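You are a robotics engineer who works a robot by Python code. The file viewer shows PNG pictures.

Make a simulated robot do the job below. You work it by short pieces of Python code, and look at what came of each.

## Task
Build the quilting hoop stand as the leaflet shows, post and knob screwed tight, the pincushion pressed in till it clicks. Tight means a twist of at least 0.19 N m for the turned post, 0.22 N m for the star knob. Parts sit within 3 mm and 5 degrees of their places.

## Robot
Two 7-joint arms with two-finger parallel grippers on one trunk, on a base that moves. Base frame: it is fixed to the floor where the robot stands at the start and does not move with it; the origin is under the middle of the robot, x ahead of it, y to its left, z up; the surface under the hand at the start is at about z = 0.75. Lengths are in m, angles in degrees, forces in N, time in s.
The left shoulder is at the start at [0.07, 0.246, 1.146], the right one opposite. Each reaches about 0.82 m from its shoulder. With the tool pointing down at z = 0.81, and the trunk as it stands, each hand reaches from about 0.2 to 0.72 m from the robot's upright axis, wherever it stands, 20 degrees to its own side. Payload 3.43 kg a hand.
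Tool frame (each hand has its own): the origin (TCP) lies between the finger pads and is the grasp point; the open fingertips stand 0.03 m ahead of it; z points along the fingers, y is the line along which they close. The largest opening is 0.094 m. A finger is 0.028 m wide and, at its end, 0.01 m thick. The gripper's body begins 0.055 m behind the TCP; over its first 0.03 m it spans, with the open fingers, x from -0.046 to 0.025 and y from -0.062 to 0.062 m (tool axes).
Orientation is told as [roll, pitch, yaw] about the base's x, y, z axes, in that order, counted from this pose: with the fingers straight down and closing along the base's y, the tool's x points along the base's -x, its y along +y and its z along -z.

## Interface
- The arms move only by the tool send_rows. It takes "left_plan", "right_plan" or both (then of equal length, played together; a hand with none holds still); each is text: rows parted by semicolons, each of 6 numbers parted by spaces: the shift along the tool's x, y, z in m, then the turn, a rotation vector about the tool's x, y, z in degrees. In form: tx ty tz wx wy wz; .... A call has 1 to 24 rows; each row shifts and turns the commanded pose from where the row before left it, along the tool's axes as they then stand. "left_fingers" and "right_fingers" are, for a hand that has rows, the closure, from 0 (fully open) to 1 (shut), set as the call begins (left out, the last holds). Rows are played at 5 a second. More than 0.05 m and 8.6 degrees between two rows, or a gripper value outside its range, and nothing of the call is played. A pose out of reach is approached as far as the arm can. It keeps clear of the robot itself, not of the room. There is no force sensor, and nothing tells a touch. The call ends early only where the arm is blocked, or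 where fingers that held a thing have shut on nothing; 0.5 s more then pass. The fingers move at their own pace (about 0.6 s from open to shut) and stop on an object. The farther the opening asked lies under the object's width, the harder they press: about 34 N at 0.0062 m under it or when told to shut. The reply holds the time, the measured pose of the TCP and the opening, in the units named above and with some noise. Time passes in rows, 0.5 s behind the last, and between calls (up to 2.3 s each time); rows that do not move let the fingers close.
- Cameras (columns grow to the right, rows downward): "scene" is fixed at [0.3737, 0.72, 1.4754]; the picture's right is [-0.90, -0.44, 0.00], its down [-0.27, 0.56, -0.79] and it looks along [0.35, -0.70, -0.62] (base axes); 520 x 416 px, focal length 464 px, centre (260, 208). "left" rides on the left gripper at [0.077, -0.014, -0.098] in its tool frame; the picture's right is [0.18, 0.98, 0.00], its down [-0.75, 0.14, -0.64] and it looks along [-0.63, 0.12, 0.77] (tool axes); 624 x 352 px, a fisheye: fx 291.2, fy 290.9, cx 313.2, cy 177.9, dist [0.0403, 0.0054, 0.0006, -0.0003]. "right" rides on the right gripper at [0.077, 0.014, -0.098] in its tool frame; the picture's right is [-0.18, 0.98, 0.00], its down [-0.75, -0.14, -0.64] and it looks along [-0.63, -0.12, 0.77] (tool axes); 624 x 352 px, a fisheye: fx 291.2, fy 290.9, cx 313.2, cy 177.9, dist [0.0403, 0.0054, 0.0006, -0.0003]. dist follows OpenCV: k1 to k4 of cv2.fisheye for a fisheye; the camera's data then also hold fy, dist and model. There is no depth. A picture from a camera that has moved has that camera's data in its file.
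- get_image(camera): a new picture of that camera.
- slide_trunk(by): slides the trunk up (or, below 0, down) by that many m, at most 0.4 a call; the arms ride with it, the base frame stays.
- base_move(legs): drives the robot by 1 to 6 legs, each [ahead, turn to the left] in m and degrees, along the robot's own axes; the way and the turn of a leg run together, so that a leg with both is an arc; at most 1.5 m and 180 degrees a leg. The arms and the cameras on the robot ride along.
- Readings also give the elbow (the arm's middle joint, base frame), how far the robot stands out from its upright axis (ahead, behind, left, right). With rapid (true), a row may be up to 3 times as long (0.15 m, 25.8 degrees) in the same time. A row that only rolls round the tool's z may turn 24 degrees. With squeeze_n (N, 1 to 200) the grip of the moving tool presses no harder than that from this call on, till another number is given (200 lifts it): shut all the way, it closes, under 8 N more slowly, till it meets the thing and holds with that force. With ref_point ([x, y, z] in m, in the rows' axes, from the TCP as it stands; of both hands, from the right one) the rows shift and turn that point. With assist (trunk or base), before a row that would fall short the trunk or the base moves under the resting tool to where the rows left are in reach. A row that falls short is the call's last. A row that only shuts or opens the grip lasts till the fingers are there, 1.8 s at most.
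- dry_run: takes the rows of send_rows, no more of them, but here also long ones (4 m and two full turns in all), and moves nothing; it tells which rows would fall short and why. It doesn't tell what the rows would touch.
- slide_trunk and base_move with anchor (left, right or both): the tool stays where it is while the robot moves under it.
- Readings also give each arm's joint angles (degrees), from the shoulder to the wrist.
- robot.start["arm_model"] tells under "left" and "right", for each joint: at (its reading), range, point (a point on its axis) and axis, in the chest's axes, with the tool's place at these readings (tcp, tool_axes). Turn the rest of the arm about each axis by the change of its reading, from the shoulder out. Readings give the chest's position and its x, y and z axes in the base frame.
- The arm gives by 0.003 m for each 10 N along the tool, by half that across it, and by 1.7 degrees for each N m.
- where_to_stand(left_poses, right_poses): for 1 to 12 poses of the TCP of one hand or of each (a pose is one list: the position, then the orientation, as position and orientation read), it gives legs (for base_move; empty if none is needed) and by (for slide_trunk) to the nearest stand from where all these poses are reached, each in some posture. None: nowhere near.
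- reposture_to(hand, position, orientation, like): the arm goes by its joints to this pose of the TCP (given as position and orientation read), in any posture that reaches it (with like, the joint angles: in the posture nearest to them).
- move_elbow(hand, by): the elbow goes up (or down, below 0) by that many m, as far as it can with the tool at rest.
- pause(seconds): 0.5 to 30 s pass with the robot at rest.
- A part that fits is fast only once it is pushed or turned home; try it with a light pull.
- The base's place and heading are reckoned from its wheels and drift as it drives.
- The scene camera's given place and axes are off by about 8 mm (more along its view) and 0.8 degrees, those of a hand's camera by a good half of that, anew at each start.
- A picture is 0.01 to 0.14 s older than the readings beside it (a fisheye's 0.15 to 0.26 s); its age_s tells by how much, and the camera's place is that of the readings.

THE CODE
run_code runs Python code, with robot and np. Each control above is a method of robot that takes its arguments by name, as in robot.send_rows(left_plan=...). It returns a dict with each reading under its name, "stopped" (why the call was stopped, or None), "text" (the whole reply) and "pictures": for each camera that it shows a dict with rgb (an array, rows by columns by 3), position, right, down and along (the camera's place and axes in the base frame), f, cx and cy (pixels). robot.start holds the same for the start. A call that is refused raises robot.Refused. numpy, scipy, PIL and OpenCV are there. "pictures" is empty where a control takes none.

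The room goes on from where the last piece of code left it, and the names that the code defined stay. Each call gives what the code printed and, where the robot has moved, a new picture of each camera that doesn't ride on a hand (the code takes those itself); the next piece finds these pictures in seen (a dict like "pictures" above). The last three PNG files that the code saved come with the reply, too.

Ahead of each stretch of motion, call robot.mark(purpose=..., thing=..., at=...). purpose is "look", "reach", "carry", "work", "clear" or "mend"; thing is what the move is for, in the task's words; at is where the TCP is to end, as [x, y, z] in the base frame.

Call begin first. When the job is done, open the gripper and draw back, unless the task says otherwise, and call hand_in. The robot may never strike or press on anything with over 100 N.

Request:
begin()

```text
The code runs in /workdir/runs/start0.
time: 0.0
left_position: [0.469, 0.1122, 1.0053]
left_orientation: [0.0, 0.1, 0.0]
left_opening: 0.0938
left_joint angles: [154.1, -2.5, 20.1, 106.2, 6.5, -57.0, 40.2]
left_elbow: [0.2218, 0.2243, 1.3943]
right_position: [0.394, -0.5921, 1.0435]
right_orientation: [0.0, 0.0, 0.0]
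right_opening: 0.0939
right_joint angles: [145.3, 10.2, -53.8, 91.0, 45.3, -73.1, -43.1]
right_elbow: [0.2448, -0.3212, 1.3687]
trunk travel left (down, up): [-0.726, 0.114]
robot x, y, heading: [0.0019, 0.0008, 0.0]
stands out: [0.529, 0.272, 0.309, 0.653]
chest position: [-0.0001, 0.0001, 1.1452]
chest axes: [[1.0, 0.0, -0.0001], [0.0, 1.0, 0.0002], [0.0001, -0.0002, 1.0]]
at 0 s; pictures: scene
```

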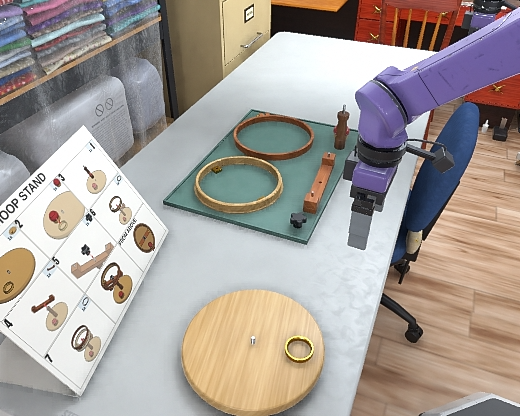

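```python
from PIL import Image
import cv2, json
print({k:(v if k not in('pictures',) else None) for k,v in robot.start.items()})
def grab(cam, name=None, scale=2):
    r=robot.get_image(camera=cam)
    p=r['pictures'][cam]
    if name:
        im=Image.fromarray(p['rgb']); im=im.resize((im.width*scale,im.height*scale),Image.LANCZOS); im.save(name)
    return p
S0=grab('scene','s0.png',3);L0=grab('left','l0.png');R0=grab('right','r0.png')
print({k:v for k,v in L0.items() if k!='rgb'})
print({k:v for k,v in S0.items() if k!='rgb'})
```

```text
{'stopped': None, 'text': 'time: 0.0\nleft_position: [0.469, 0.1122, 1.0053]\nleft_orientation: [0.0, 0.1, 0.0]\nleft_opening: 0.0938\nleft_joint angles: [154.1, -2.5, 20.1, 106.2, 6.5, -57.0, 40.2]\nleft_elbow: [0.2218, 0.2243, 1.3943]\nright_position: [0.394, -0.5921, 1.0435]\nright_orientation: [0.0, 0.0, 0.0]\nright_opening: 0.0939\nright_joint angles: [145.3, 10.2, -53.8, 91.0, 45.3, -73.1, -43.1]\nright_elbow: [0.2448, -0.3212, 1.3687]\ntrunk travel left (down, up): [-0.726, 0.114]\nrobot x, y, heading: [0.0019, 0.0008, 0.0]\nstands out: [0.529, 0.272, 0.309, 0.653]\nchest position: [-0.0001, 0.0001, 1.1452]\nchest axes: [[1.0, 0.0, -0.0001], [0.0, 1.0, 0.0002], [0.0001, -0.0002, 1.0]]', 'time': 0.0, 'left_position': [0.469, 0.1122, 1.0053], 'left_orientation': [0.0, 0.1, 0.0], 'left_opening': 0.0938, 'left_joint angles': [154.1, -2.5, 20.1, 106.2, 6.5, -57.0, 40.2], 'left_elbow': [0.2218, 0.2243, 1.3943], 'right_position': [0.394, -0.5921, 1.0435], 'right_orientation': [0.0, 0.0, 0.0], 'right_opening': 0.0939, 'right_joint angles': [145.3, 10.2, -53.8, 91.0, 45.3, -73.1, -43.1], 'right_elbow': [0.2448, -0.3212, 1.3687], 'trunk travel left (down, up)': [-0.726, 0.114], 'robot x, y, heading': [0.0019, 0.0008, 0.0], 'stands out':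 [0.529, 0.272, 0.309, 0.653], 'chest position': [-0.0001, 0.0001, 1.1452], 'chest axes': [[1.0, 0.0, -0.0001], [0.0, 1.0, 0.0002], [0.0001, -0.0002, 1.0]], 'pictures': None, 'arm_model': {'left': {'at': [154.07, -2.48, 20.1, 106.22, 6.53, -57.05, 40.15], 'range': [[-66.0, 170.0], [-23.0, 147.0], [-147.0, 147.0], [2.0, 144.0], [-164.0, 164.0], [-164.0, 164.0], [-172.0, 172.0]], 'point': [[0.0698, 0.1772, 0.0001], [0.0698, 0.2465, 0.0], [0.1078, 0.2427, 0.0781], [0.2211, 0.2238, 0.2476], [0.3136, 0.1857, 0.1993], [0.4689, 0.1135, 0.0497], [0.4689, 0.1135, -0.0053]], 'axis': [[0.0, -1.0, 0.0002], [-0.8994, 0.0001, 0.4371], [-0.4367, 0.0432, -0.8986], [0.3268, 0.9382, -0.1138], [-0.6829, 0.3176, 0.6579], [-0.5584, -0.6618, 0.5002], [-0.0002, 0.0002, 1.0]], 'slides': [False, False, False, False, False, False, False], 'tcp': [0.4689, 0.1134, -0.1403], 'tool_axes': [[-1.0, -0.0001, -0.0002], [-0.0001, 1.0, -0.0002], [0.0002, -0.0002, -1.0]]}, 'right': {'at': [145.28, 10.18, -53.76, 90.98, 45.34, -73.13, -43.1], 'range': [[-66.0, 170.0], [-23.0, 147.0], [-147.0, 147.0], [2.0, 144.0], [-164.0, 164.0], [-164.0, 164.0], [-172.0, 172.0]], 'point': [[0.0698, -0.1769, 0.0001], [0.0698, -0.2461, 0.0001], [0.1185, -0.2614, 0.0704], [0.2441, -0.3208, 0.2209], [0.3032, -0.4111, 0.1947], [0.3931, -0.591, 0.0884], [0.3931, -0.591, 0.0334]], 'axis': [[0.0, -1.0, 0.0002], [0.8221, -0.0001, -0.5694], [0.5604, -0.1767, 0.8091], [0.7226, 0.5817, -0.3734], [0.3951, -0.7908, -0.4674], [-0.5916, -0.6325, -0.5], [0.0001, -0.0003, -1.0]], 'slides': [False, False, False, False, False, False, False], 'tcp': [0.3931, -0.591, -0.1016], 'tool_axes': [[-1.0, 0.0, -0.0001], [0.0, 1.0, -0.0003], [0.0001, -0.0003, -1.0]]}}}
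{'position': array([0.3917, 0.0978, 1.1051]), 'right': array([-0.1829,  0.9831,  0.0013]), 'down': array([0.7537, 0.1394, 0.6422]), 'along': array([ 0.6312,  0.1184, -0.7664]), 'f': 291.2, 'cx': 313.2, 'cy': 177.9, 'fy': 290.9, 'dist': array([ 0.0403,  0.0054,  0.0006, -0.0003]), 'model': 'fisheye', 'age_s': 0.239}
{'position': array([0.3737, 0.72  , 1.4754]), 'right': array([-0.8975, -0.4411,  0.    ]), 'down': array([-0.273 ,  0.5555, -0.7854]), 'along': array([ 0.3465, -0.7049, -0.619 ]), 'f': 464.0, 'cx': 260.0, 'cy': 208.0, 'age_s': 0.022}
at 0 s; pictures: s0.png, l0.png, r0.png
```

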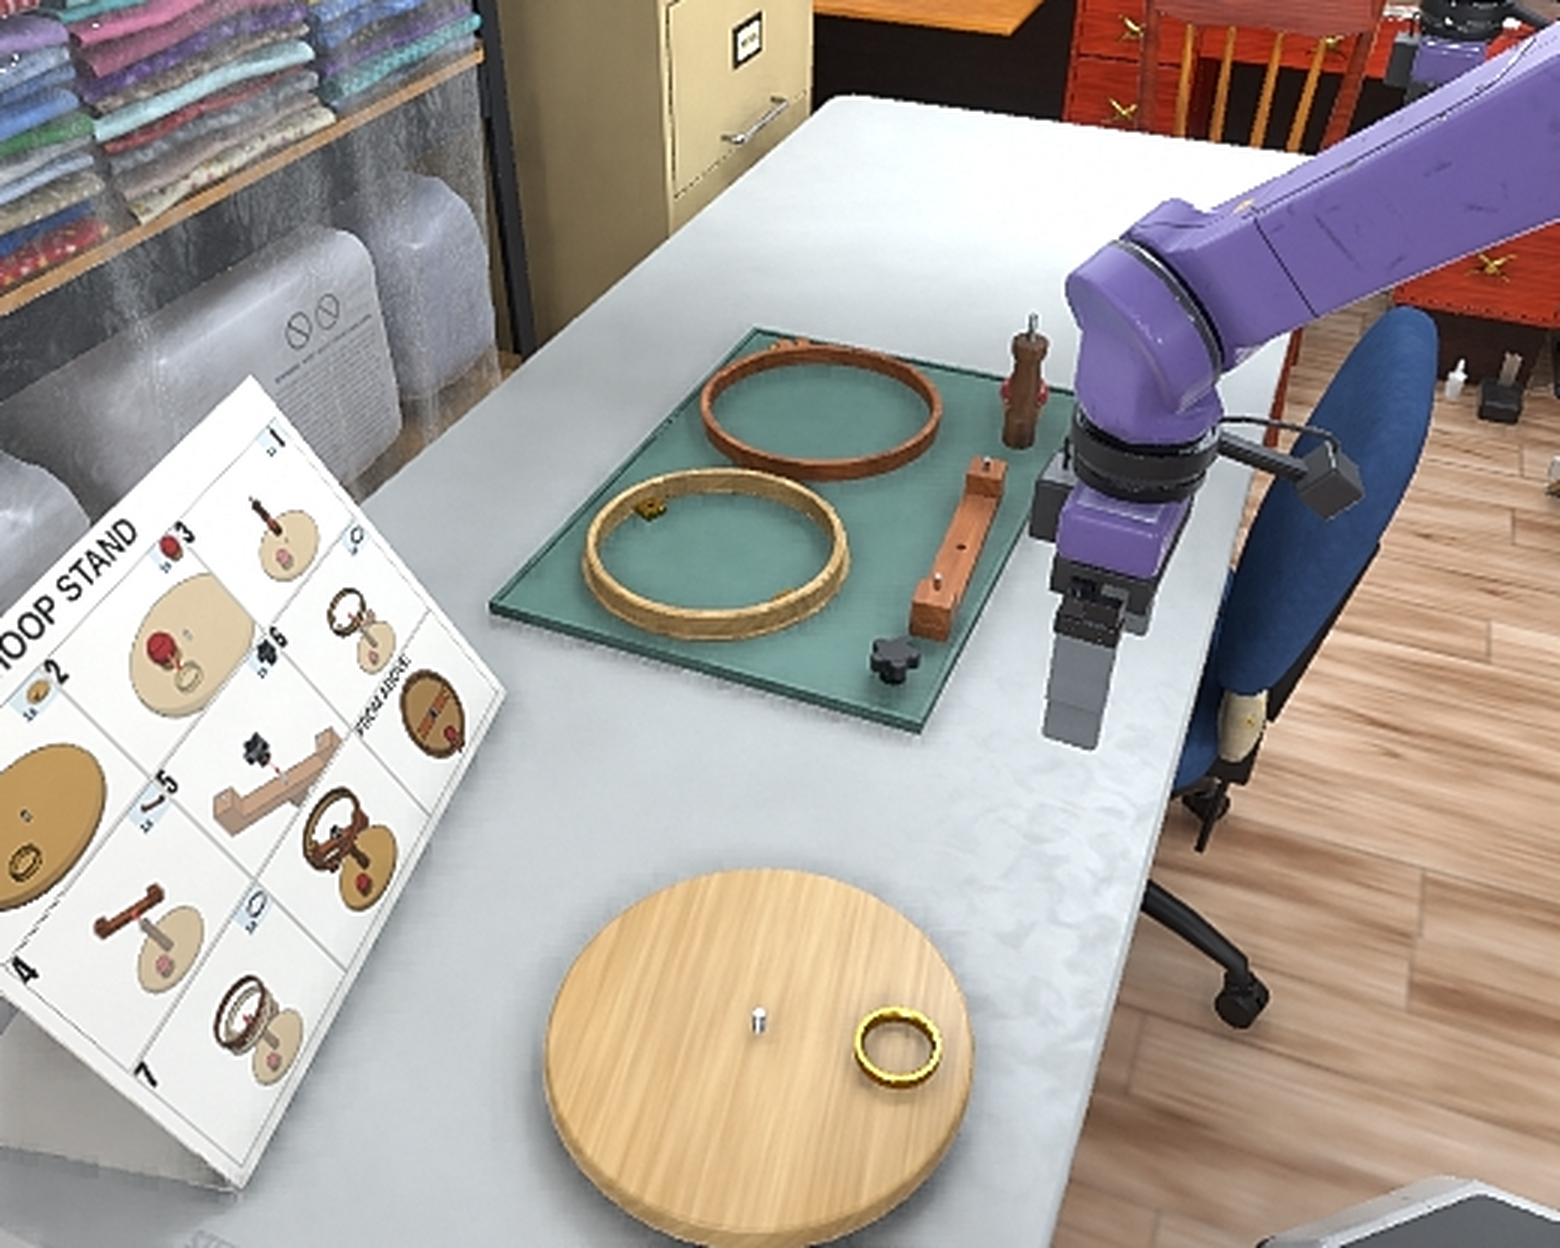

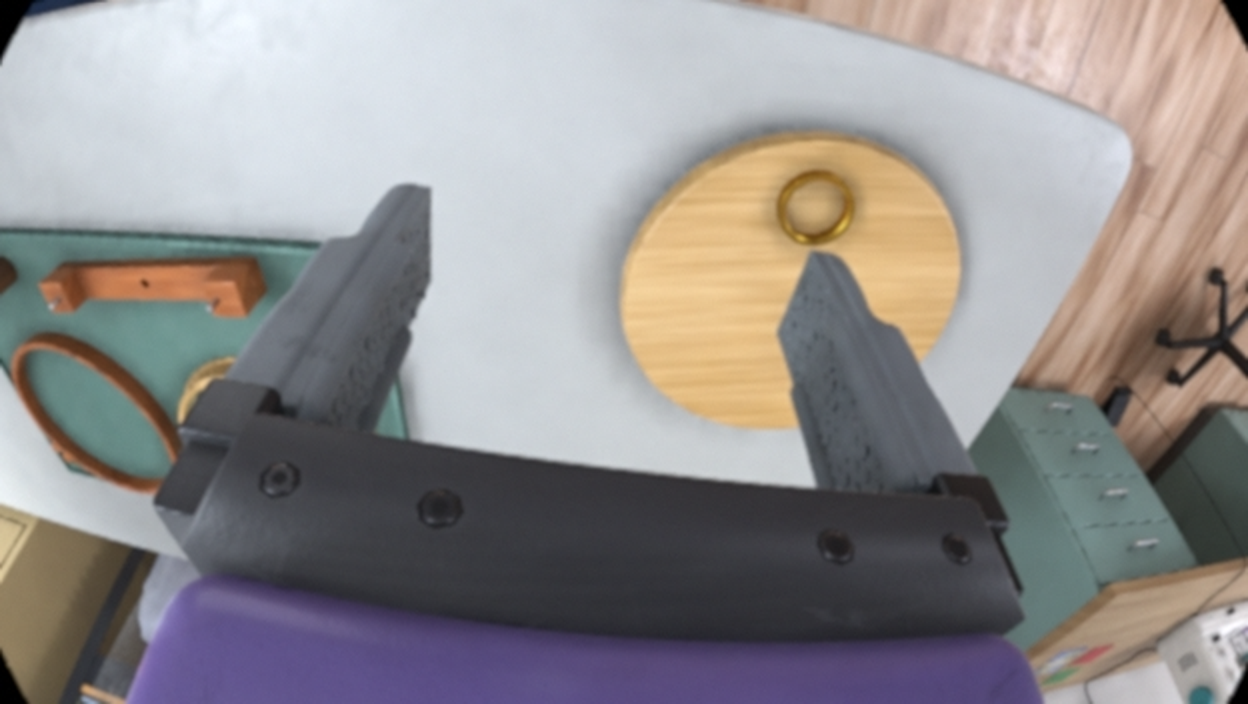

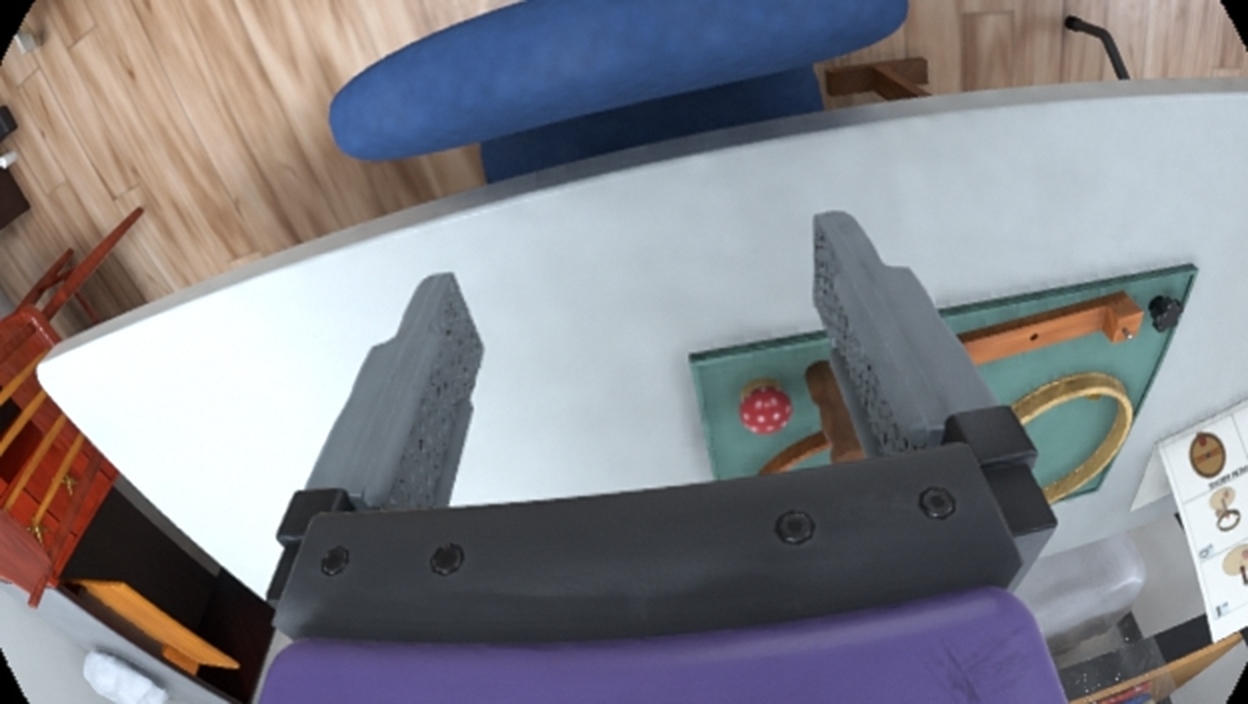

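```python
def avg(cam,n=8):
    ps=[grab(cam) for _ in range(n)]
    p=dict(ps[-1]); p['rgb']=np.clip(np.mean([q['rgb'].astype(float) for q in ps],0),0,255).astype(np.uint8)
    for k in ('position','right','down','along'):
        p[k]=np.mean([q[k] for q in ps],0)
    return p
SA=avg('scene',10)
def crop(p,x0,y0,x1,y1,s,name):
    im=Image.fromarray(p['rgb'] if isinstance(p,dict) else p).crop((x0,y0,x1,y1)); im=im.resize((im.width*s,im.height*s),Image.BICUBIC); im.save(name)
def ray(p,u,v):
    if p.get('model')=='fisheye':
        K=np.array([[p['f'],0,p['cx']],[0,p['fy'],p['cy']],[0,0,1.]])
        xd=(u-p['cx'])/p['f']; yd=(v-p['cy'])/p['fy']; td=np.hypot(xd,yd); t=td; k=p['dist']
        for _ in range(20): t=td/(1+k[0]*t**2+k[1]*t**4+k[2]*t**6+k[3]*t**8)
        s=np.sin(t)/max(td,1e-9); d=np.array([xd*s,yd*s,np.cos(t)])
    else:
        d=np.array([(u-p['cx'])/p['f'],(v-p['cy'])/p['f'],1.])
    w=d[0]*np.array(p['right'])+d[1]*np.array(p['down'])+d[2]*np.array(p['along'])
    return np.array(p['position']),w/np.linalg.norm(w)
def onz(p,u,v,z):
    o,d=ray(p,u,v); return o+d*(z-o[2])/d[2]
def proj(p,X):
    X=np.asarray(X,float); q=X-np.array(p['position'])
    x=q@np.array(p['right']);y=q@np.array(p['down']);z=q@np.array(p['along'])
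    if p.get('model')=='fisheye':
        r=np.hypot(x,y); t=np.arctan2(r,z); k=p['dist']; td=t*(1+k[0]*t**2+k[1]*t**4+k[2]*t**6+k[3]*t**8)
        r=np.maximum(r,1e-12)
        return np.stack([p['cx']+p['f']*td*x/r,p['cy']+p['fy']*td*y/r],-1)
    return np.stack([p['cx']+p['f']*x/z,p['cy']+p['f']*y/z],-1)
def tri(obs):
    A=np.zeros((3,3));b=np.zeros(3);rs=[]
    for p,u,v in obs:
        o,d=ray(p,u,v);M=np.eye(3)-np.outer(d,d);A+=M;b+=M@o;rs.append((o,M))
    X=np.linalg.solve(A,b);return X,[round(float(np.linalg.norm(M@(X-o))),4) for o,M in rs]
A=onz(SA,80,396,.75);B=onz(SA,168.5,231,.75);print(A,B,np.linalg.norm(A-B))
src=np.float32([[-48,253],[83.5,125],[168.5,231],[80,396]])
# estimate top right in 3D
o,d=ray(SA,83.5,125); e=(B-A)/np.linalg.norm(B-A); t=((B-o)@e)/(d@e); C=o+t*d; print(C,np.linalg.norm(C-B)); D=A+C-B
src=np.float32([proj(SA,D),proj(SA,C),proj(SA,B),proj(SA,A)])
W=1500;H=int(W*np.linalg.norm(C-B)/np.linalg.norm(A-B))
M=cv2.getPerspectiveTransform(src,np.float32([[0,0],[W,0],[W,H],[0,H]]))
Image.fromarray(cv2.warpPerspective(SA['rgb'],M,(W,H),flags=cv2.INTER_CUBIC)).save('leaf.png')
crop(SA,155,95,375,255,7,'mat.png')
crop(SA,170,280,340,416,7,'base.png')
```

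```text
[0.82575305 0.48106154 0.75      ] [0.93594701 0.06907832 0.75      ] 0.4264655664701079
[1.08194825 0.10812956 1.01539217] 0.30540852595121937
at 0 s; pictures: leaf.png, mat.png, base.png
```

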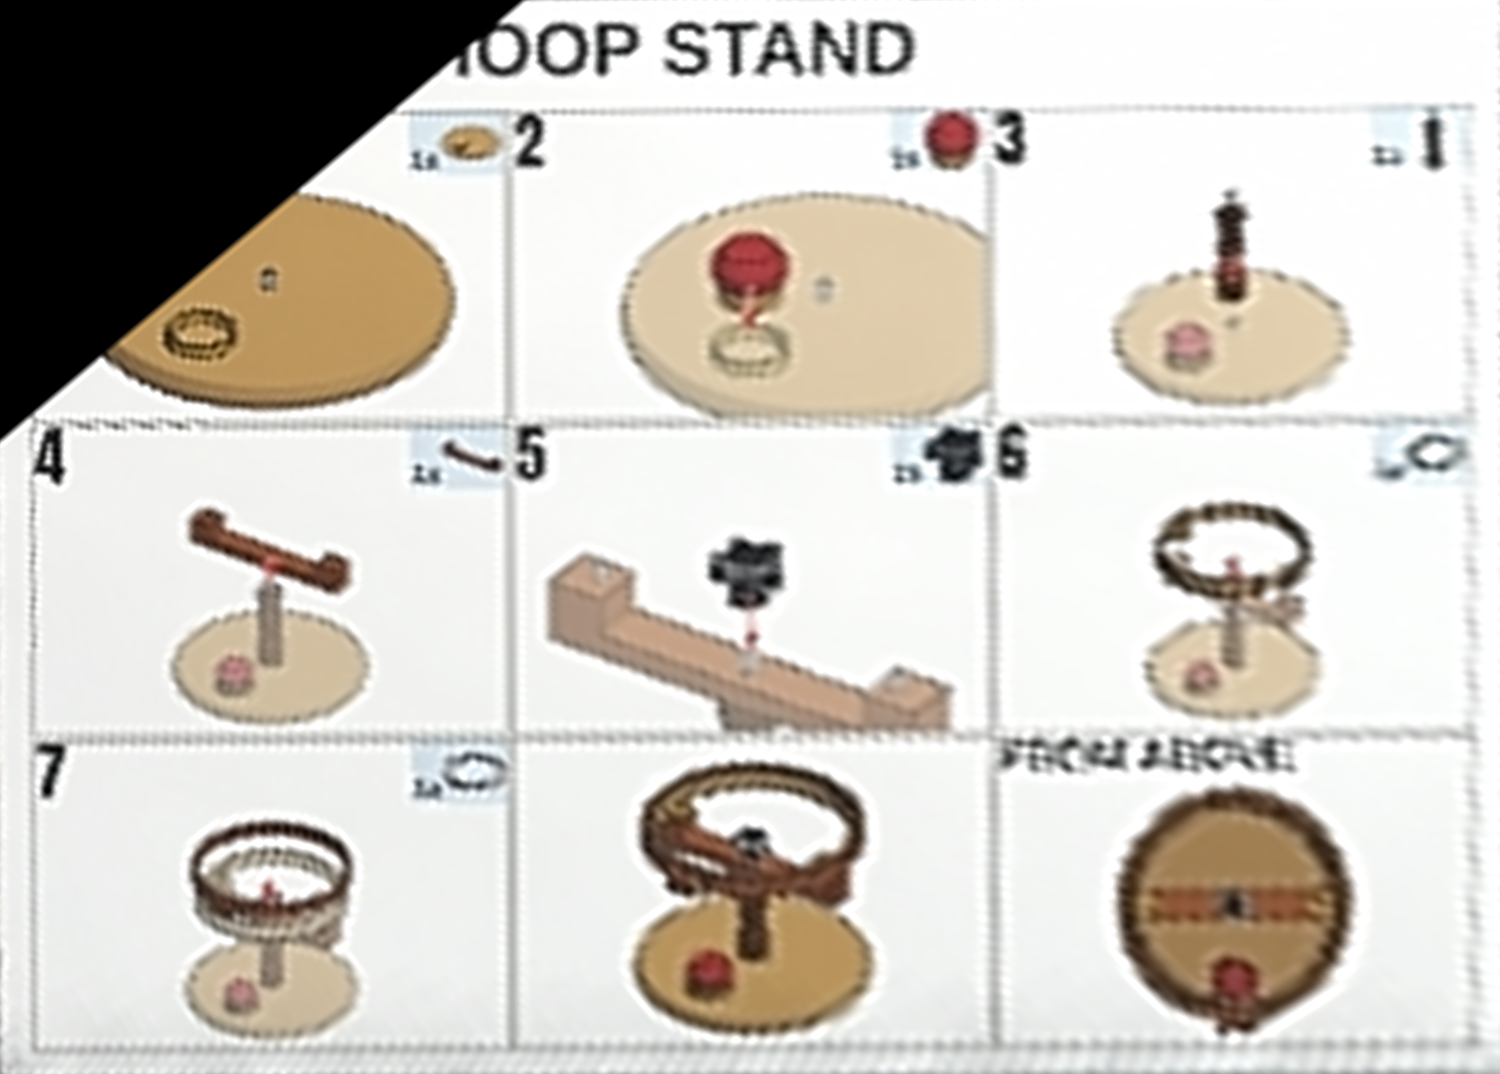

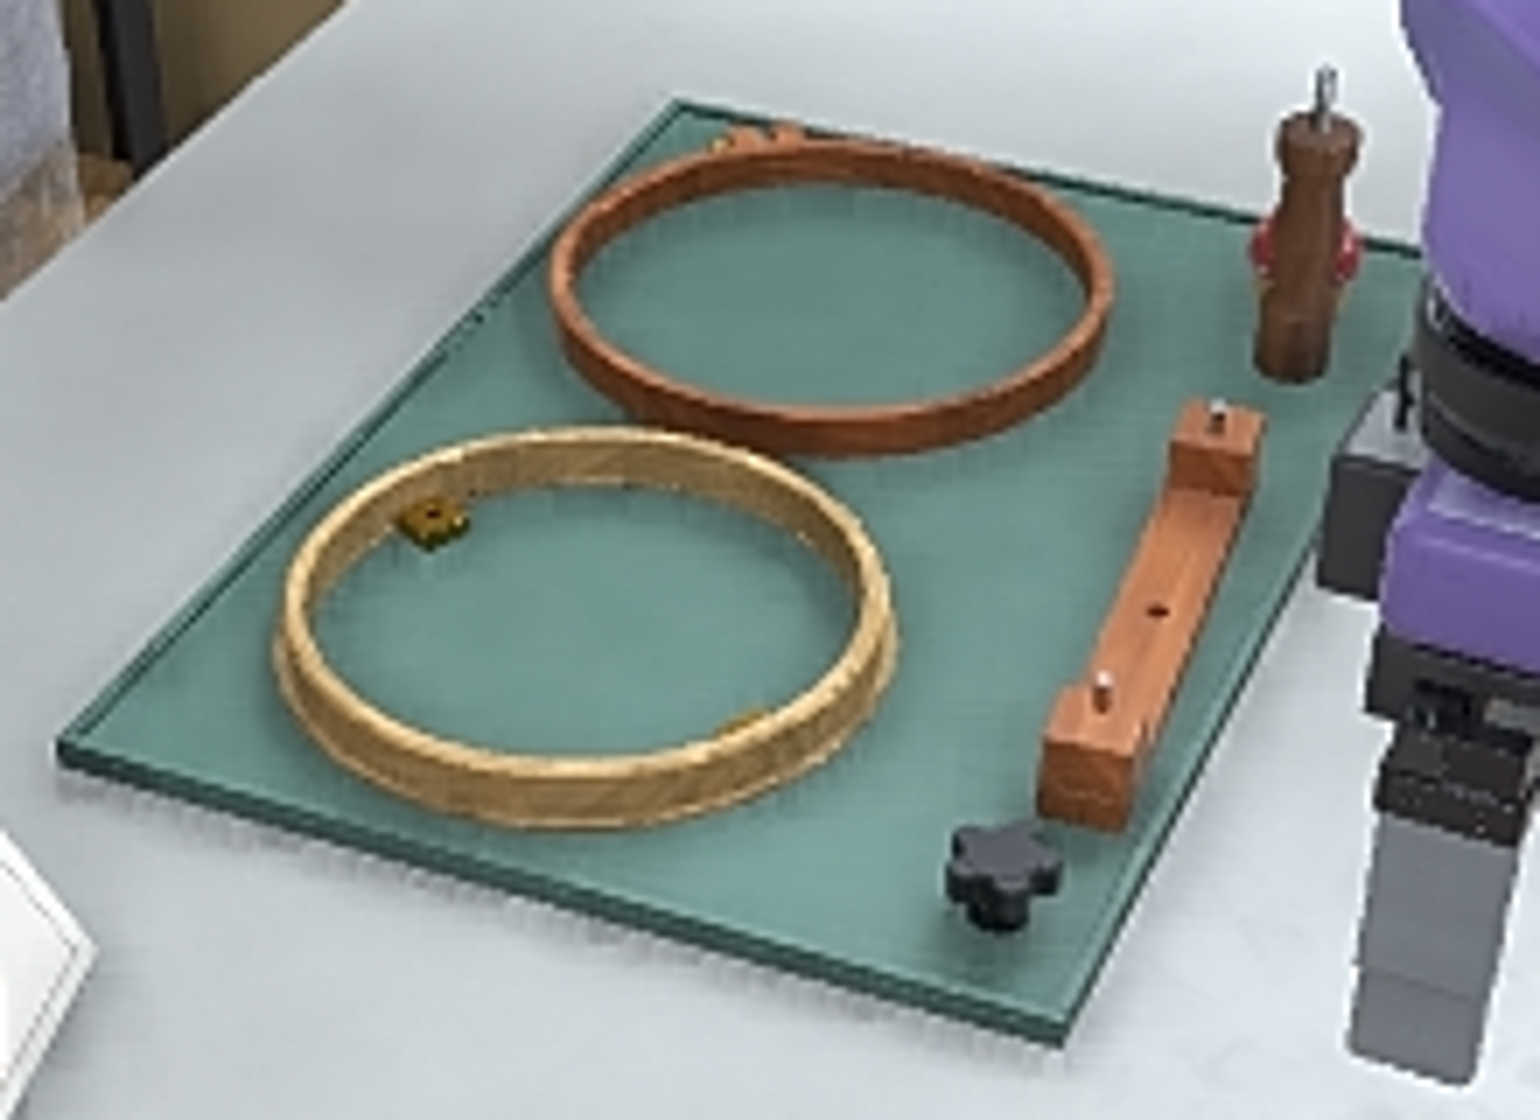

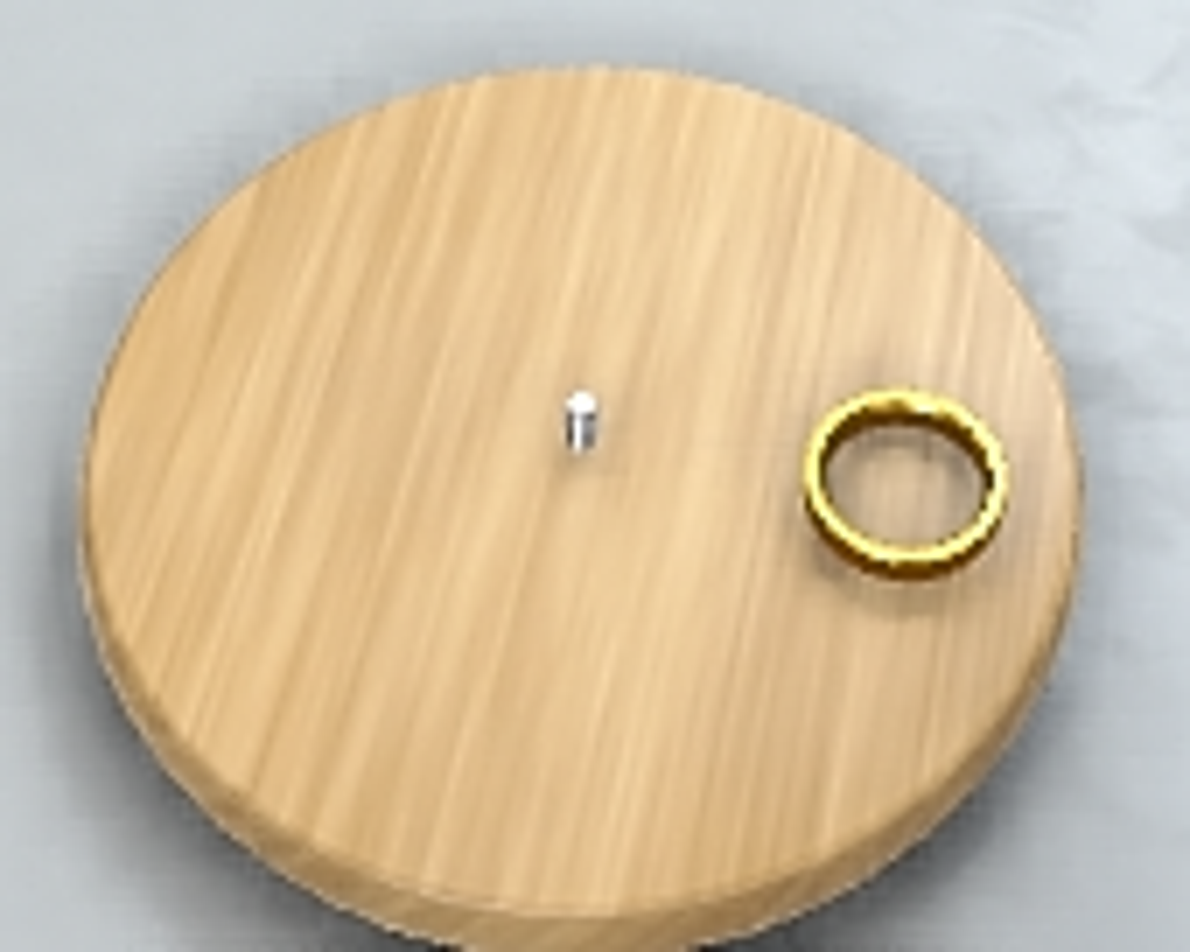

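```python
np.set_printoptions(precision=4,suppress=True,linewidth=150)
LA=avg('left',6);RA=avg('right',6)
m=lambda x,y:(155+(x+.5)/7-.5,95+(y+.5)/7-.5)
b=lambda x,y:(170+(x+.5)/7-.5,280+(y+.5)/7-.5)
print('stud foot',onz(SA,*b(580,448),.772),'ring',onz(SA,*b(906,480),.782))
print('ring tri',tri([(SA,*b(906,480)),(LA,408,104)]))
print('knob',tri([(SA,*m(1003,858)),(RA,1168/2,314/2)]))
print('yoke hole',tri([(SA,*m(1157,610)),(RA,1033/2,337/2),(LA,145/2,283/2)]))
print('yoke pin near',tri([(SA,*m(1103,680)),(RA,1129/2,335/2),(LA,209/2,308/2)]))
print('yoke pin far',tri([(SA,*m(1218,405)),(LA,52/2,306/2)]))
print('mat corner',tri([(SA,*m(1063,1025)),(RA,1195/2,266/2)]))
print('cushion',tri([(SA,*m(1305,250)),(RA,766/2,409/2)]))
print('post foot',onz(SA,*m(1292,360),.755),onz(RA,820/2,375/2,.755))
for n,(x,y) in dict(inner=(588,600),outer=(832,280)).items(): print(n,onz(SA,*m(x,y),.775))
def ortho(p,z,x0,x1,y0,y1,res=0.0005):
    xs=np.arange(x1,x0,-res);ys=np.arange(y1,y0,-res)
    X,Y=np.meshgrid(xs,ys,indexing='ij');P=np.stack([X,Y,np.full_like(X,z)],-1)
    uv=proj(p,P).astype(np.float32)
    return cv2.remap(p['rgb'],uv[...,0],uv[...,1],cv2.INTER_CUBIC)
def gridded(im,x0,x1,y0,y1,res=0.0005,step=0.05):
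    im=im.copy()
    for x in np.arange(np.ceil(x0/step)*step,x1,step):
        r=int(round((x1-x)/res)); im[r:r+1,::3]=(0,0,255); cv2.putText(im,'%.3f'%x,(2,r-2),0,0.45,(0,0,255),1)
    for y in np.arange(np.ceil(y0/step)*step,y1,step):
        c=int(round((y1-y)/res)); im[::3,c:c+1]=(0,0,255); cv2.putText(im,'%.3f'%y,(c+2,12),0,0.45,(0,0,255),1)
    return im
bb=(0.3,1.0,-0.6,0.55)
Image.fromarray(gridded(ortho(SA,.772,*bb,0.00075),*bb,0.00075)).save('o.png')
crop(RA,330,120,624,330,5,'r.png'); crop(LA,0,100,220,270,6,'l.png')
```

```text
stud foot [0.607  0.2761 0.772 ] ring [0.5264 0.255  0.782 ]
ring tri (array([0.5263, 0.2475, 0.7693]), [0.003, 0.003])
knob (array([ 0.6652, -0.0794,  0.7789]), [0.0025, 0.0025])
yoke hole (array([ 0.6687, -0.2556,  0.7712]), [0.0075, 0.0022, 0.0078])
yoke pin near (array([ 0.6571, -0.163 ,  0.8032]), [0.0074, 0.0027, 0.0073])
yoke pin far (array([ 0.7042, -0.4013,  0.7723]), [0.0004, 0.0004])
mat corner (array([ 0.6249, -0.0352,  0.7561]), [0.0017, 0.0017])
cushion (array([ 0.7047, -0.5207,  0.7803]), [0.0047, 0.0047])
post foot [ 0.6959 -0.4773  0.755 ] [ 0.6904 -0.4644  0.755 ]
inner [ 0.8686 -0.1587  0.775 ]
outer [ 0.8887 -0.4205  0.775 ]
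at 0 s; pictures: o.png, r.png, l.png
```

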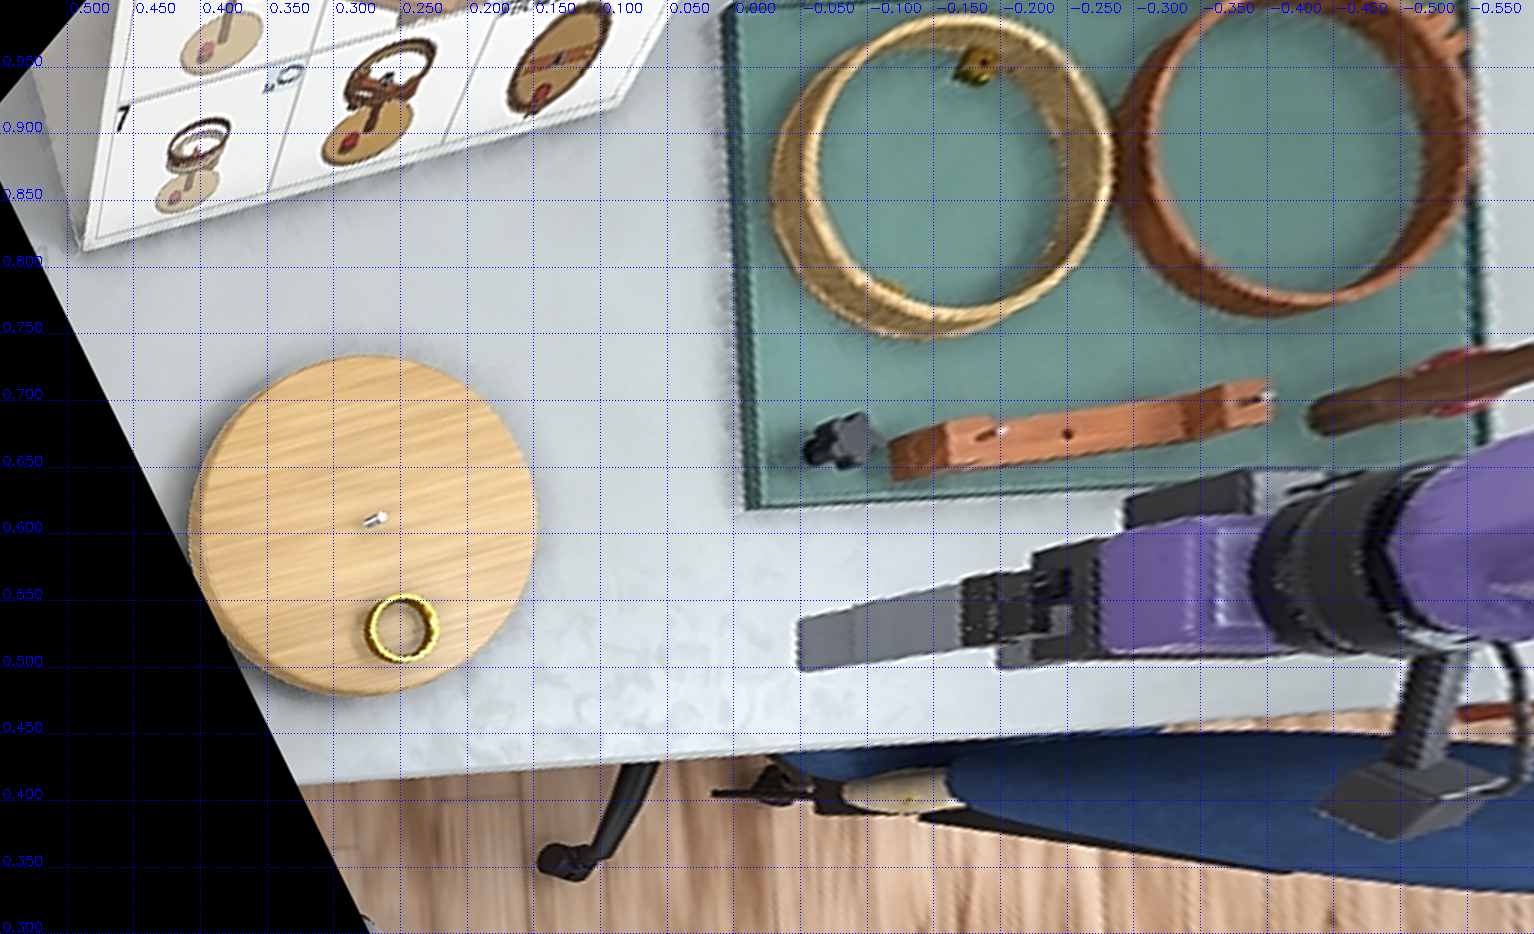

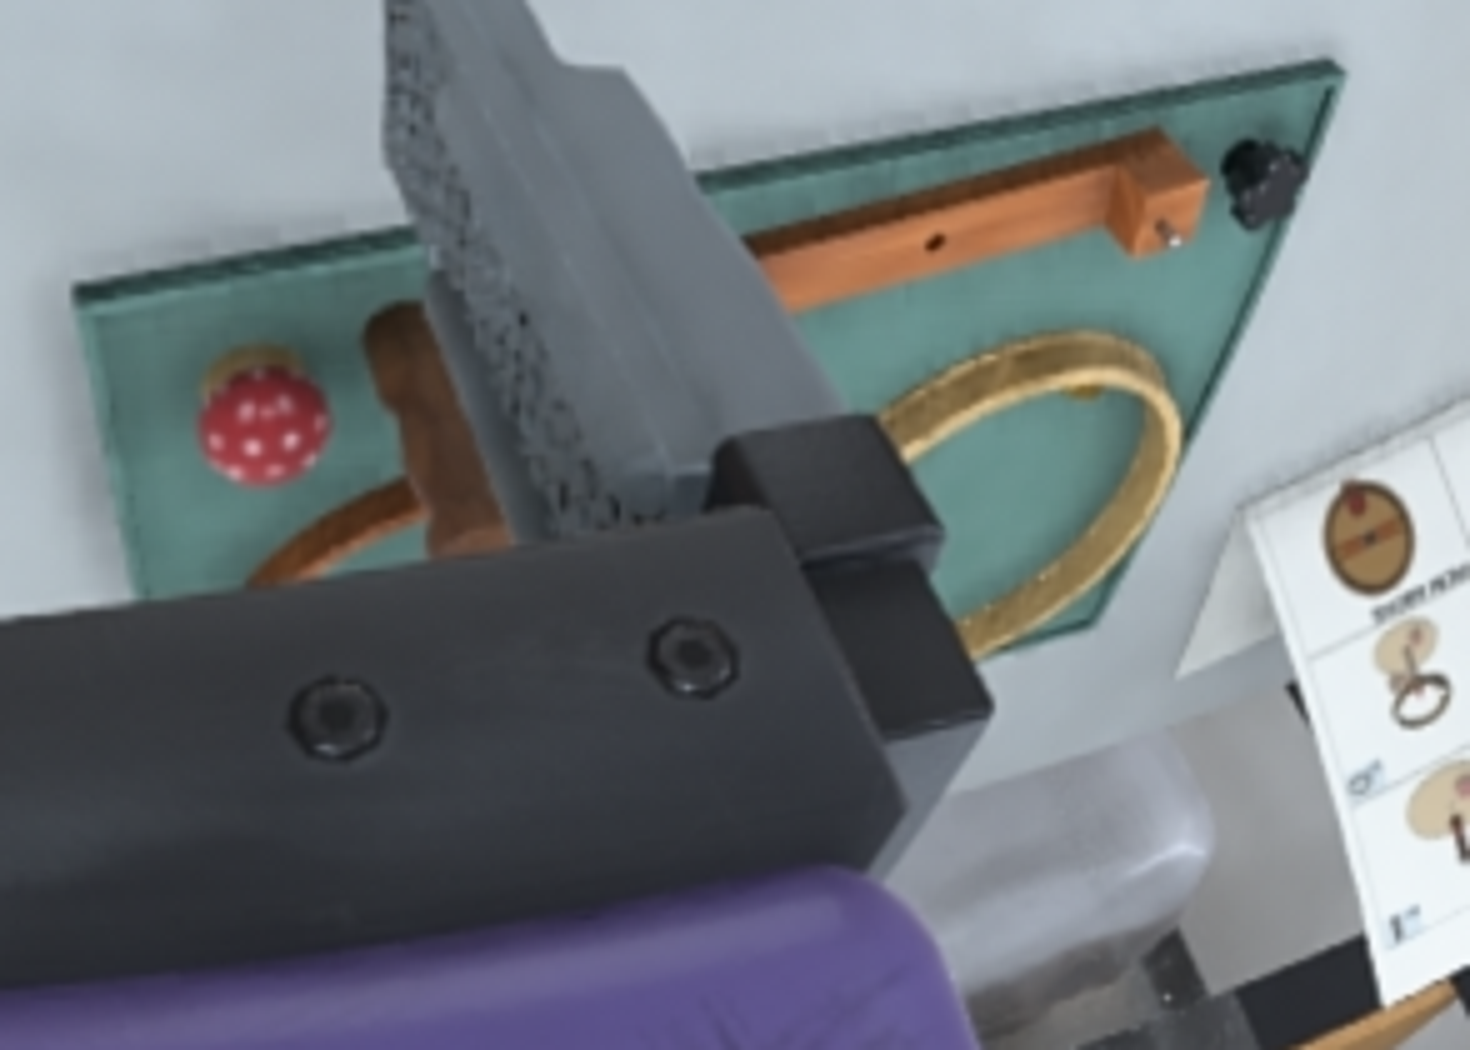

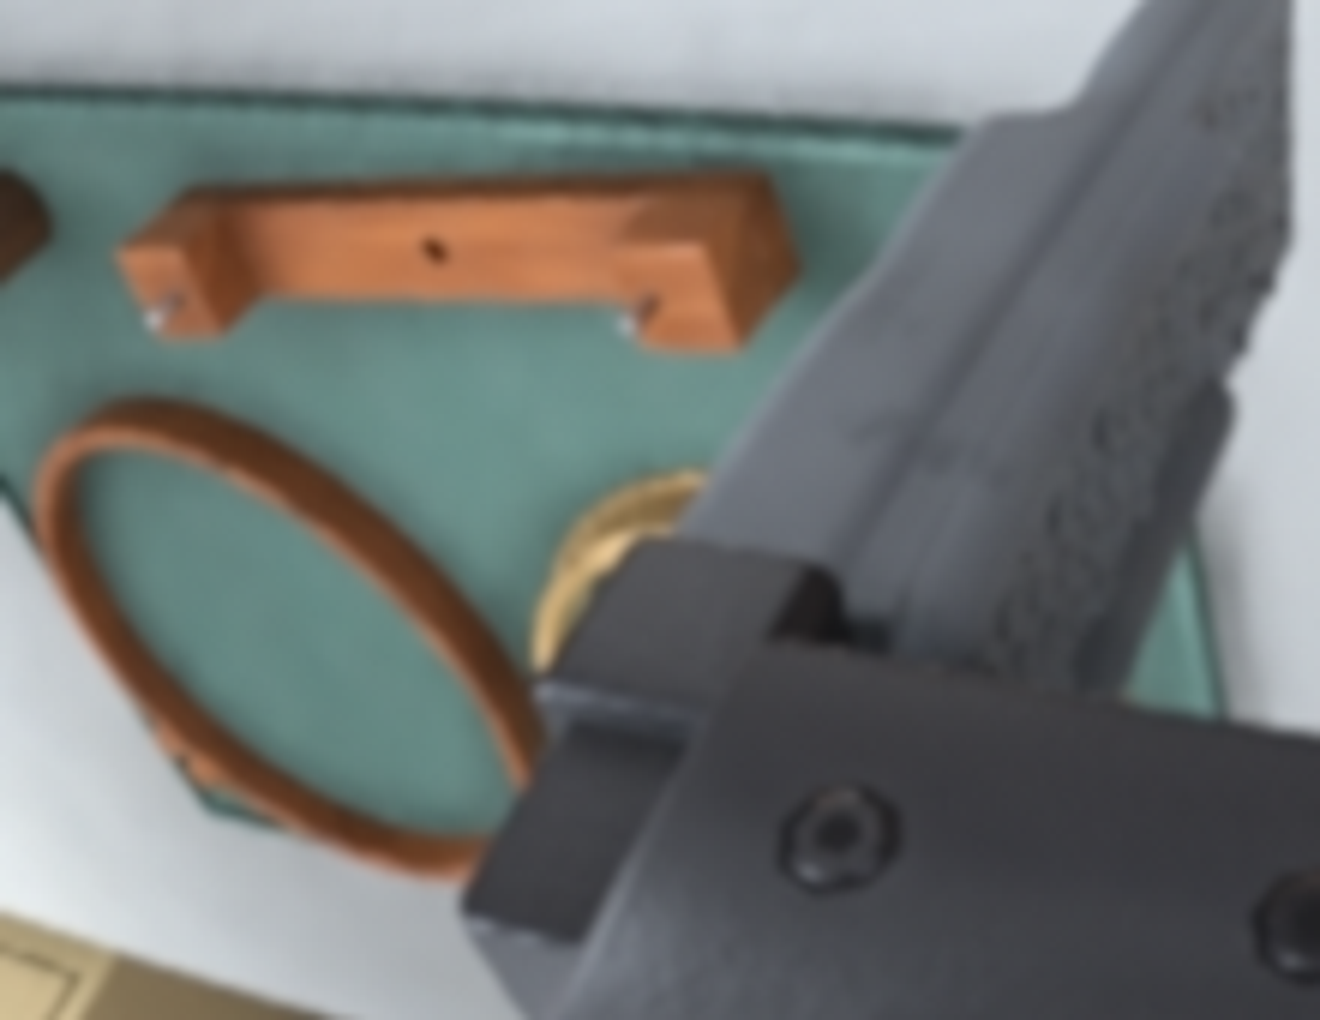

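```python
for z in (0.2,0.3,0.4,1.1,1.25): print(z,[onz(SA,u,v,z) for u,v in ((420,415),(490,394),(519,402))])
print('caster',onz(SA,414,334,0.03),onz(SA,402,268,0.03))
print('table edge',onz(SA,352,415,.75),onz(SA,383,285,.75),onz(SA,430,120,.75))
for z in (0.8,0.85,0.9,0.95): print(z,'scene top',onz(SA,470,103,z),onz(SA,415,228,z),'R',onz(RA,333/2,110/2,z),onz(RA,370/2,158/2,z),onz(RA,905/2,20/2,z),onz(RA,620/2,113/2,z),onz(RA,530/2,0,z))
print(robot.where_to_stand(right_poses=[[0.70,-0.52,0.79,0,0,0],[0.607,0.276,0.95,0,0,0],[0.526,0.25,0.8,0,0,0],[0.79,-0.41,0.78,0,0,0]]))
crop(SA,370,80,520,416,4,'c.png')
print(onz(RA,1072/2,22/2,0.03))
```

```text
0.2 [array([ 0.2622, -0.0815,  0.2   ]), array([ 0.0899, -0.2372,  0.2   ]), array([ 0.0121, -0.2478,  0.2   ])]
0.3 [array([ 0.2709, -0.0186,  0.3   ]), array([ 0.1121, -0.1622,  0.3   ]), array([ 0.0404, -0.1719,  0.3   ])]
0.4 [array([0.2797, 0.0442, 0.4   ]), array([ 0.1344, -0.0871,  0.4   ]), array([ 0.0688, -0.096 ,  0.4   ])]
1.1 [array([0.3409, 0.4841, 1.1   ]), array([0.2902, 0.4383, 1.1   ]), array([0.2673, 0.4352, 1.1   ])]
1.25 [array([0.354 , 0.5784, 1.25  ]), array([0.3235, 0.5508, 1.25  ]), array([0.3098, 0.549 , 1.25  ])]
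caster [ 0.3294 -0.4965  0.03  ] [ 0.447  -0.8207  0.03  ]
table edge [0.4087 0.3125 0.75  ] [0.435  0.0137 0.75  ] [ 0.4809 -0.7798  0.75  ]
0.8 scene top [ 0.3769 -0.8569  0.8   ] [ 0.4098 -0.1369  0.8   ] R [ 0.3673 -0.7717  0.8   ] [ 0.4048 -0.7597  0.8   ] [ 0.3769 -0.4231  0.8   ] [ 0.4133 -0.5982  0.8   ] [ 0.3374 -0.634   0.8   ]
0.85 scene top [ 0.3767 -0.7401  0.85  ] [ 0.4072 -0.0735  0.85  ] R [ 0.3598 -0.7431  0.85  ] [ 0.3918 -0.7328  0.85  ] [ 0.368  -0.4456  0.85  ] [ 0.3991 -0.5951  0.85  ] [ 0.3342 -0.6256  0.85  ]
0.9 scene top [ 0.3764 -0.6234  0.9   ] [ 0.4045 -0.01    0.9   ] R [ 0.3523 -0.7145  0.9   ] [ 0.3788 -0.706   0.9   ] [ 0.3591 -0.4682  0.9   ] [ 0.3848 -0.5919  0.9   ] [ 0.3311 -0.6172  0.9   ]
0.95 scene top [ 0.3762 -0.5067  0.95  ] [0.4018 0.0534 0.95  ] R [ 0.3448 -0.6859  0.95  ] [ 0.3658 -0.6792  0.95  ] [ 0.3502 -0.4907  0.95  ] [ 0.3706 -0.5887  0.95  ] [ 0.328  -0.6088  0.95  ]
{'stopped': None, 'text': 'legs: [[0.0, 14.0], [0.3092, 0.0], [0.0, -14.0]]\nby: -0.1', 'legs': [[0.0, 14.0], [0.3092, 0.0], [0.0, -14.0]], 'by': -0.1, 'pictures': {}}
[0.5175 0.3225 0.03  ]
at 0 s; pictures: scene, c.png
```

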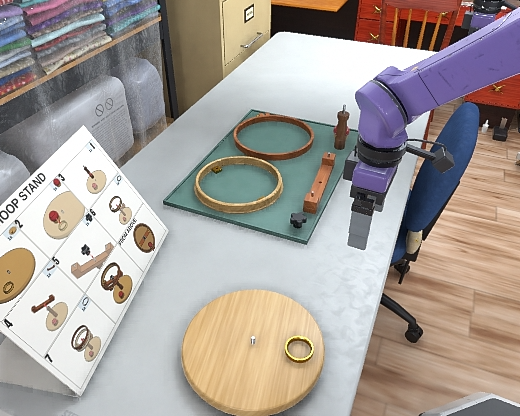

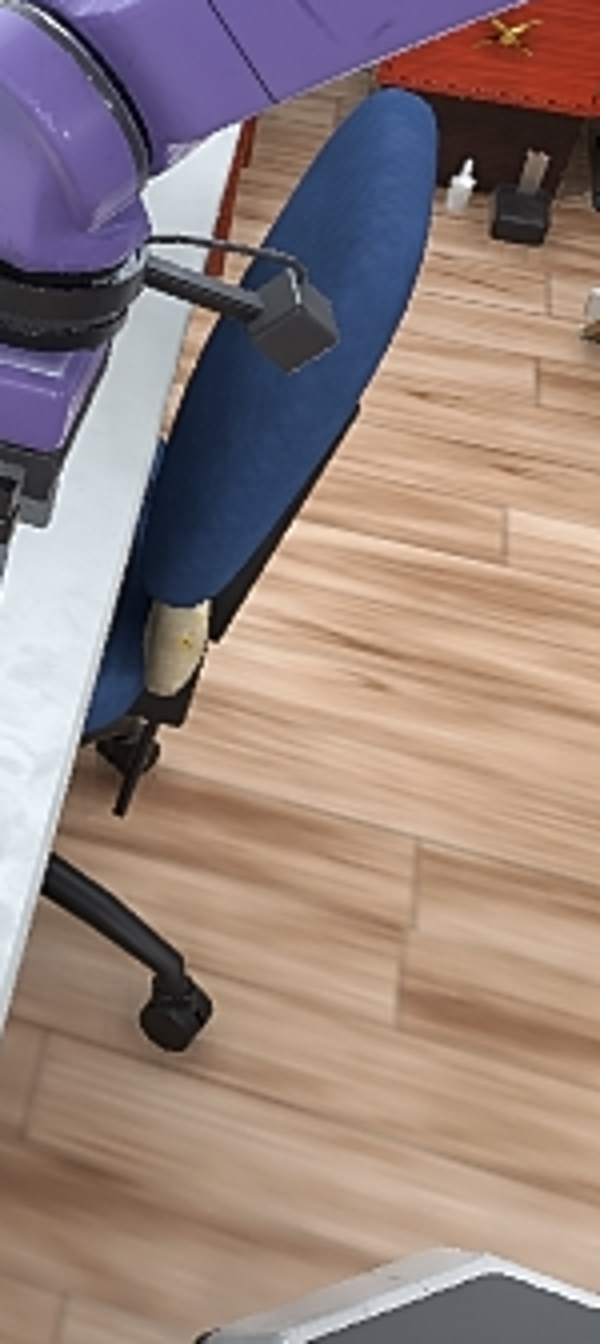

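```python
from scipy.spatial.transform import Rotation as Rot, Slerp
from scipy.optimize import least_squares
AM=robot.start['arm_model']
R0m=np.diag([-1.,1.,-1.])
def Rm(rpy): return Rot.from_euler('xyz',rpy,degrees=True).as_matrix()@R0m
def rpy(R): return Rot.from_matrix(R@R0m.T).as_euler('xyz',degrees=True)
def fk(h,q):
    a=AM[h];R=np.eye(3);t=np.zeros(3);el=None
    for i in range(7):
        ax=np.array(a['axis'][i]);ax/=np.linalg.norm(ax);p=np.array(a['point'][i])
        if i==3: el=R@p+t
        Ri=Rot.from_rotvec(ax*np.radians(q[i]-a['at'][i])).as_matrix()
        t=R@(p-Ri@p)+t;R=R@Ri
    return R@np.array(a['tcp'])+t,R@np.array(a['tool_axes']).T,el
def ik(h,P,R,stand,q0=None):
    x,y,hd,z=stand;Rb=Rot.from_euler('z',hd,degrees=True).as_matrix()
    Pc=Rb.T@(np.array(P)-[x,y,z]);Rc=Rb.T@R
    q0=np.array(AM[h]['at'] if q0 is None else q0);rg=np.array(AM[h]['range'])
    def f(q):
        p,r,e=fk(h,q);return np.r_[(p-Pc)*1000,Rot.from_matrix(r@Rc.T).as_rotvec()*300,(q-q0)*0.003]
    s=least_squares(f,np.clip(q0,rg[:,0]+4,rg[:,1]-4),bounds=(rg[:,0]+3,rg[:,1]-3));return s.x,np.linalg.norm(s.fun[:6]),Rb@fk(h,s.x)[2]+[x,y,z]
def arc(s,a):
    a_=np.radians(a);r=s/a_;return (0.002+r*np.sin(a_),r*(1-np.cos(a_)),a,1.145)
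for st in (arc(.19,25),arc(.17,30)):
    print(st)
    for n,P,yw in [('cush',(.70,-.52,.795),-60),('ring',(.526,.25,.81),60),('post',(.69,-.465,.88),-60),('stud',(.607,.276,.9),60),('studhi',(.607,.276,1.03),60),('yoke',(.67,-.25,.785),-85),('yoke',(.67,-.25,.785),95),('knob',(.665,-.08,.79),0),('ih',(.86,-.04,.79),0),('oh',(.89,-.30,.79),0),('oh2',(.72,.24,1.02),-108),('oh',(.78,-.41,.79),90),('oh2',(.64,.39,1.02),-18)]:
        q,e,el=ik('right',P,Rm([0,0,yw]),st);print(n,yw,q.round(0),round(e,1),el.round(2))
```

```text
(np.float64(0.18602824484601893), np.float64(0.040798079657910526), 25, 1.145)
cush -60 [116.  47. -52.  76.  61. -53.   1.] 0.0 [ 0.6  -0.29  1.21]
ring 60 [123. -20.  35.  96. -28. -37.  43.] 0.0 [0.52 0.05 1.27]
post -60 [129.  30. -63.  95.  63. -55.   0.] 0.0 [ 0.6  -0.22  1.28]
stud 60 [132. -20.  29.  85.   1. -53.  21.] 0.0 [0.5  0.04 1.3 ]
studhi 60 [149. -20.  28.  84.  21. -70.  18.] 0.0 [0.45 0.02 1.36]
yoke -85 [122.  11. -35. 118.  83. -29.  15.] 0.0 [ 0.61 -0.11  1.27]
yoke 95 [ 137.   33.  -29.  118.   -6.  -11. -101.] 0.0 [ 0.59 -0.23  1.3 ]
knob 0 [127.  -7. -14. 121.  70. -20. -38.] 0.0 [ 0.57 -0.02  1.3 ]
ih 0 [104.  -8. -31.  70.  61. -55.   3.] 0.0 [ 0.6  -0.01  1.19]
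oh 0 [ 99.  24. -36.  55.  58. -62. -16.] 0.0 [ 0.64 -0.17  1.16]
oh2 -108 [140. -20.  10.  73.  31. -74. 169.] 6.2 [0.49 0.02 1.33]
oh 90 [ 126.   48.  -32.   77.   16.  -42. -114.] 0.0 [ 0.6  -0.29  1.23]
oh2 -18 [  98.  -20.   89.   32.  -44. -116.  133.] 0.4 [0.53 0.07 1.18]
(np.float64(0.16433804195373325), np.float64(0.04349834724235253), 30, 1.145)
cush -60 [117.  55. -55.  70.  59. -55.   4.] 0.0 [ 0.59 -0.28  1.2 ]
ring 60 [127. -20.  27. 100. -15. -31.  30.] 0.0 [0.49 0.08 1.29]
post -60 [131.  37. -67.  91.  62. -57.   2.] 0.0 [ 0.59 -0.22  1.28]
stud 60 [135. -20.  20.  89.  12. -50.  11.] 0.0 [0.48 0.06 1.31]
studhi 60 [152. -20.  19.  88.  28. -69.  11.] 0.0 [0.43 0.04 1.37]
yoke -85 [122.  17. -40. 116.  82. -31.  15.] 0.0 [ 0.61 -0.1   1.27]
yoke 95 [ 141.   39.  -36.  116.   -6.  -13. -103.] 0.0 [ 0.58 -0.23  1.3 ]
knob 0 [127.   0. -19. 121.  70. -20. -41.] 0.0 [ 0.57 -0.02  1.3 ]
ih 0 [104.  -1. -33.  70.  61. -55.   1.] 0.0 [ 0.6  -0.    1.19]
oh 0 [ 98.  32. -36.  50.  58. -64. -15.] 0.0 [ 0.64 -0.16  1.15]
oh2 -108 [139. -20.  -0.  75.  38. -75. 165.] 0.0 [0.47 0.05 1.33]
oh 90 [ 128.   54.  -36.   73.   17.  -45. -114.] 0.0 [ 0.59 -0.28  1.22]
oh2 -18 [119. -20.  33.  42.   8. -93. 113.] 0.0 [0.5  0.09 1.25]
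at 0 s; pictures: none, as the robot has not moved
```

```python
def hz(p,u,v,xy):
    o,d=ray(p,u,v);t=((np.array(xy)-o[:2])@d[:2])/(d[:2]@d[:2]);return o+t*d
print('post top',hz(SA,*m(1320,130),(.693,-.47)),'stud top',hz(SA,*m(1327,72),(.693,-.47)),'foot',hz(SA,*m(1292,360),(.693,-.47)))
robot.mark(purpose='reach',thing='pincushion',at=[0.70,-0.525,0.81])
r=robot.base_move(legs=[[0.17,36]]);print(r['text'])
last=r
R1=grab('right','r.png');L1=grab('left','l.png')
```

```text
post top [ 0.6938 -0.4698  0.8677] stud top [ 0.6939 -0.4698  0.8933] foot [ 0.6938 -0.4698  0.7595]
time: 2.3
left_position: [0.4637, 0.4276, 1.0066]
left_orientation: [0.1, 0.0, 37.7]
left_opening: 0.0938
left_joint angles: [154.1, -2.5, 20.1, 106.3, 6.5, -57.0, 40.2]
left_elbow: [0.2023, 0.3667, 1.3951]
right_position: [0.8327, -0.1777, 1.0442]
right_orientation: [0.1, 0.0, 37.5]
right_opening: 0.0939
right_joint angles: [145.3, 10.3, -53.7, 90.9, 45.2, -73.2, -43.0]
right_elbow: [0.5482, -0.0486, 1.3655]
trunk travel left (down, up): [-0.726, 0.114]
robot x, y, heading: [0.1609, 0.0526, 37.3]
stands out: [0.527, 0.272, 0.309, 0.655]
chest position: [0.1595, 0.052, 1.1465]
chest axes: [[0.7929, 0.6093, 0.0012], [-0.6093, 0.7929, 0.001], [-0.0004, -0.0015, 1.0]]
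at 2 s; pictures: scene, r.png, l.png
```

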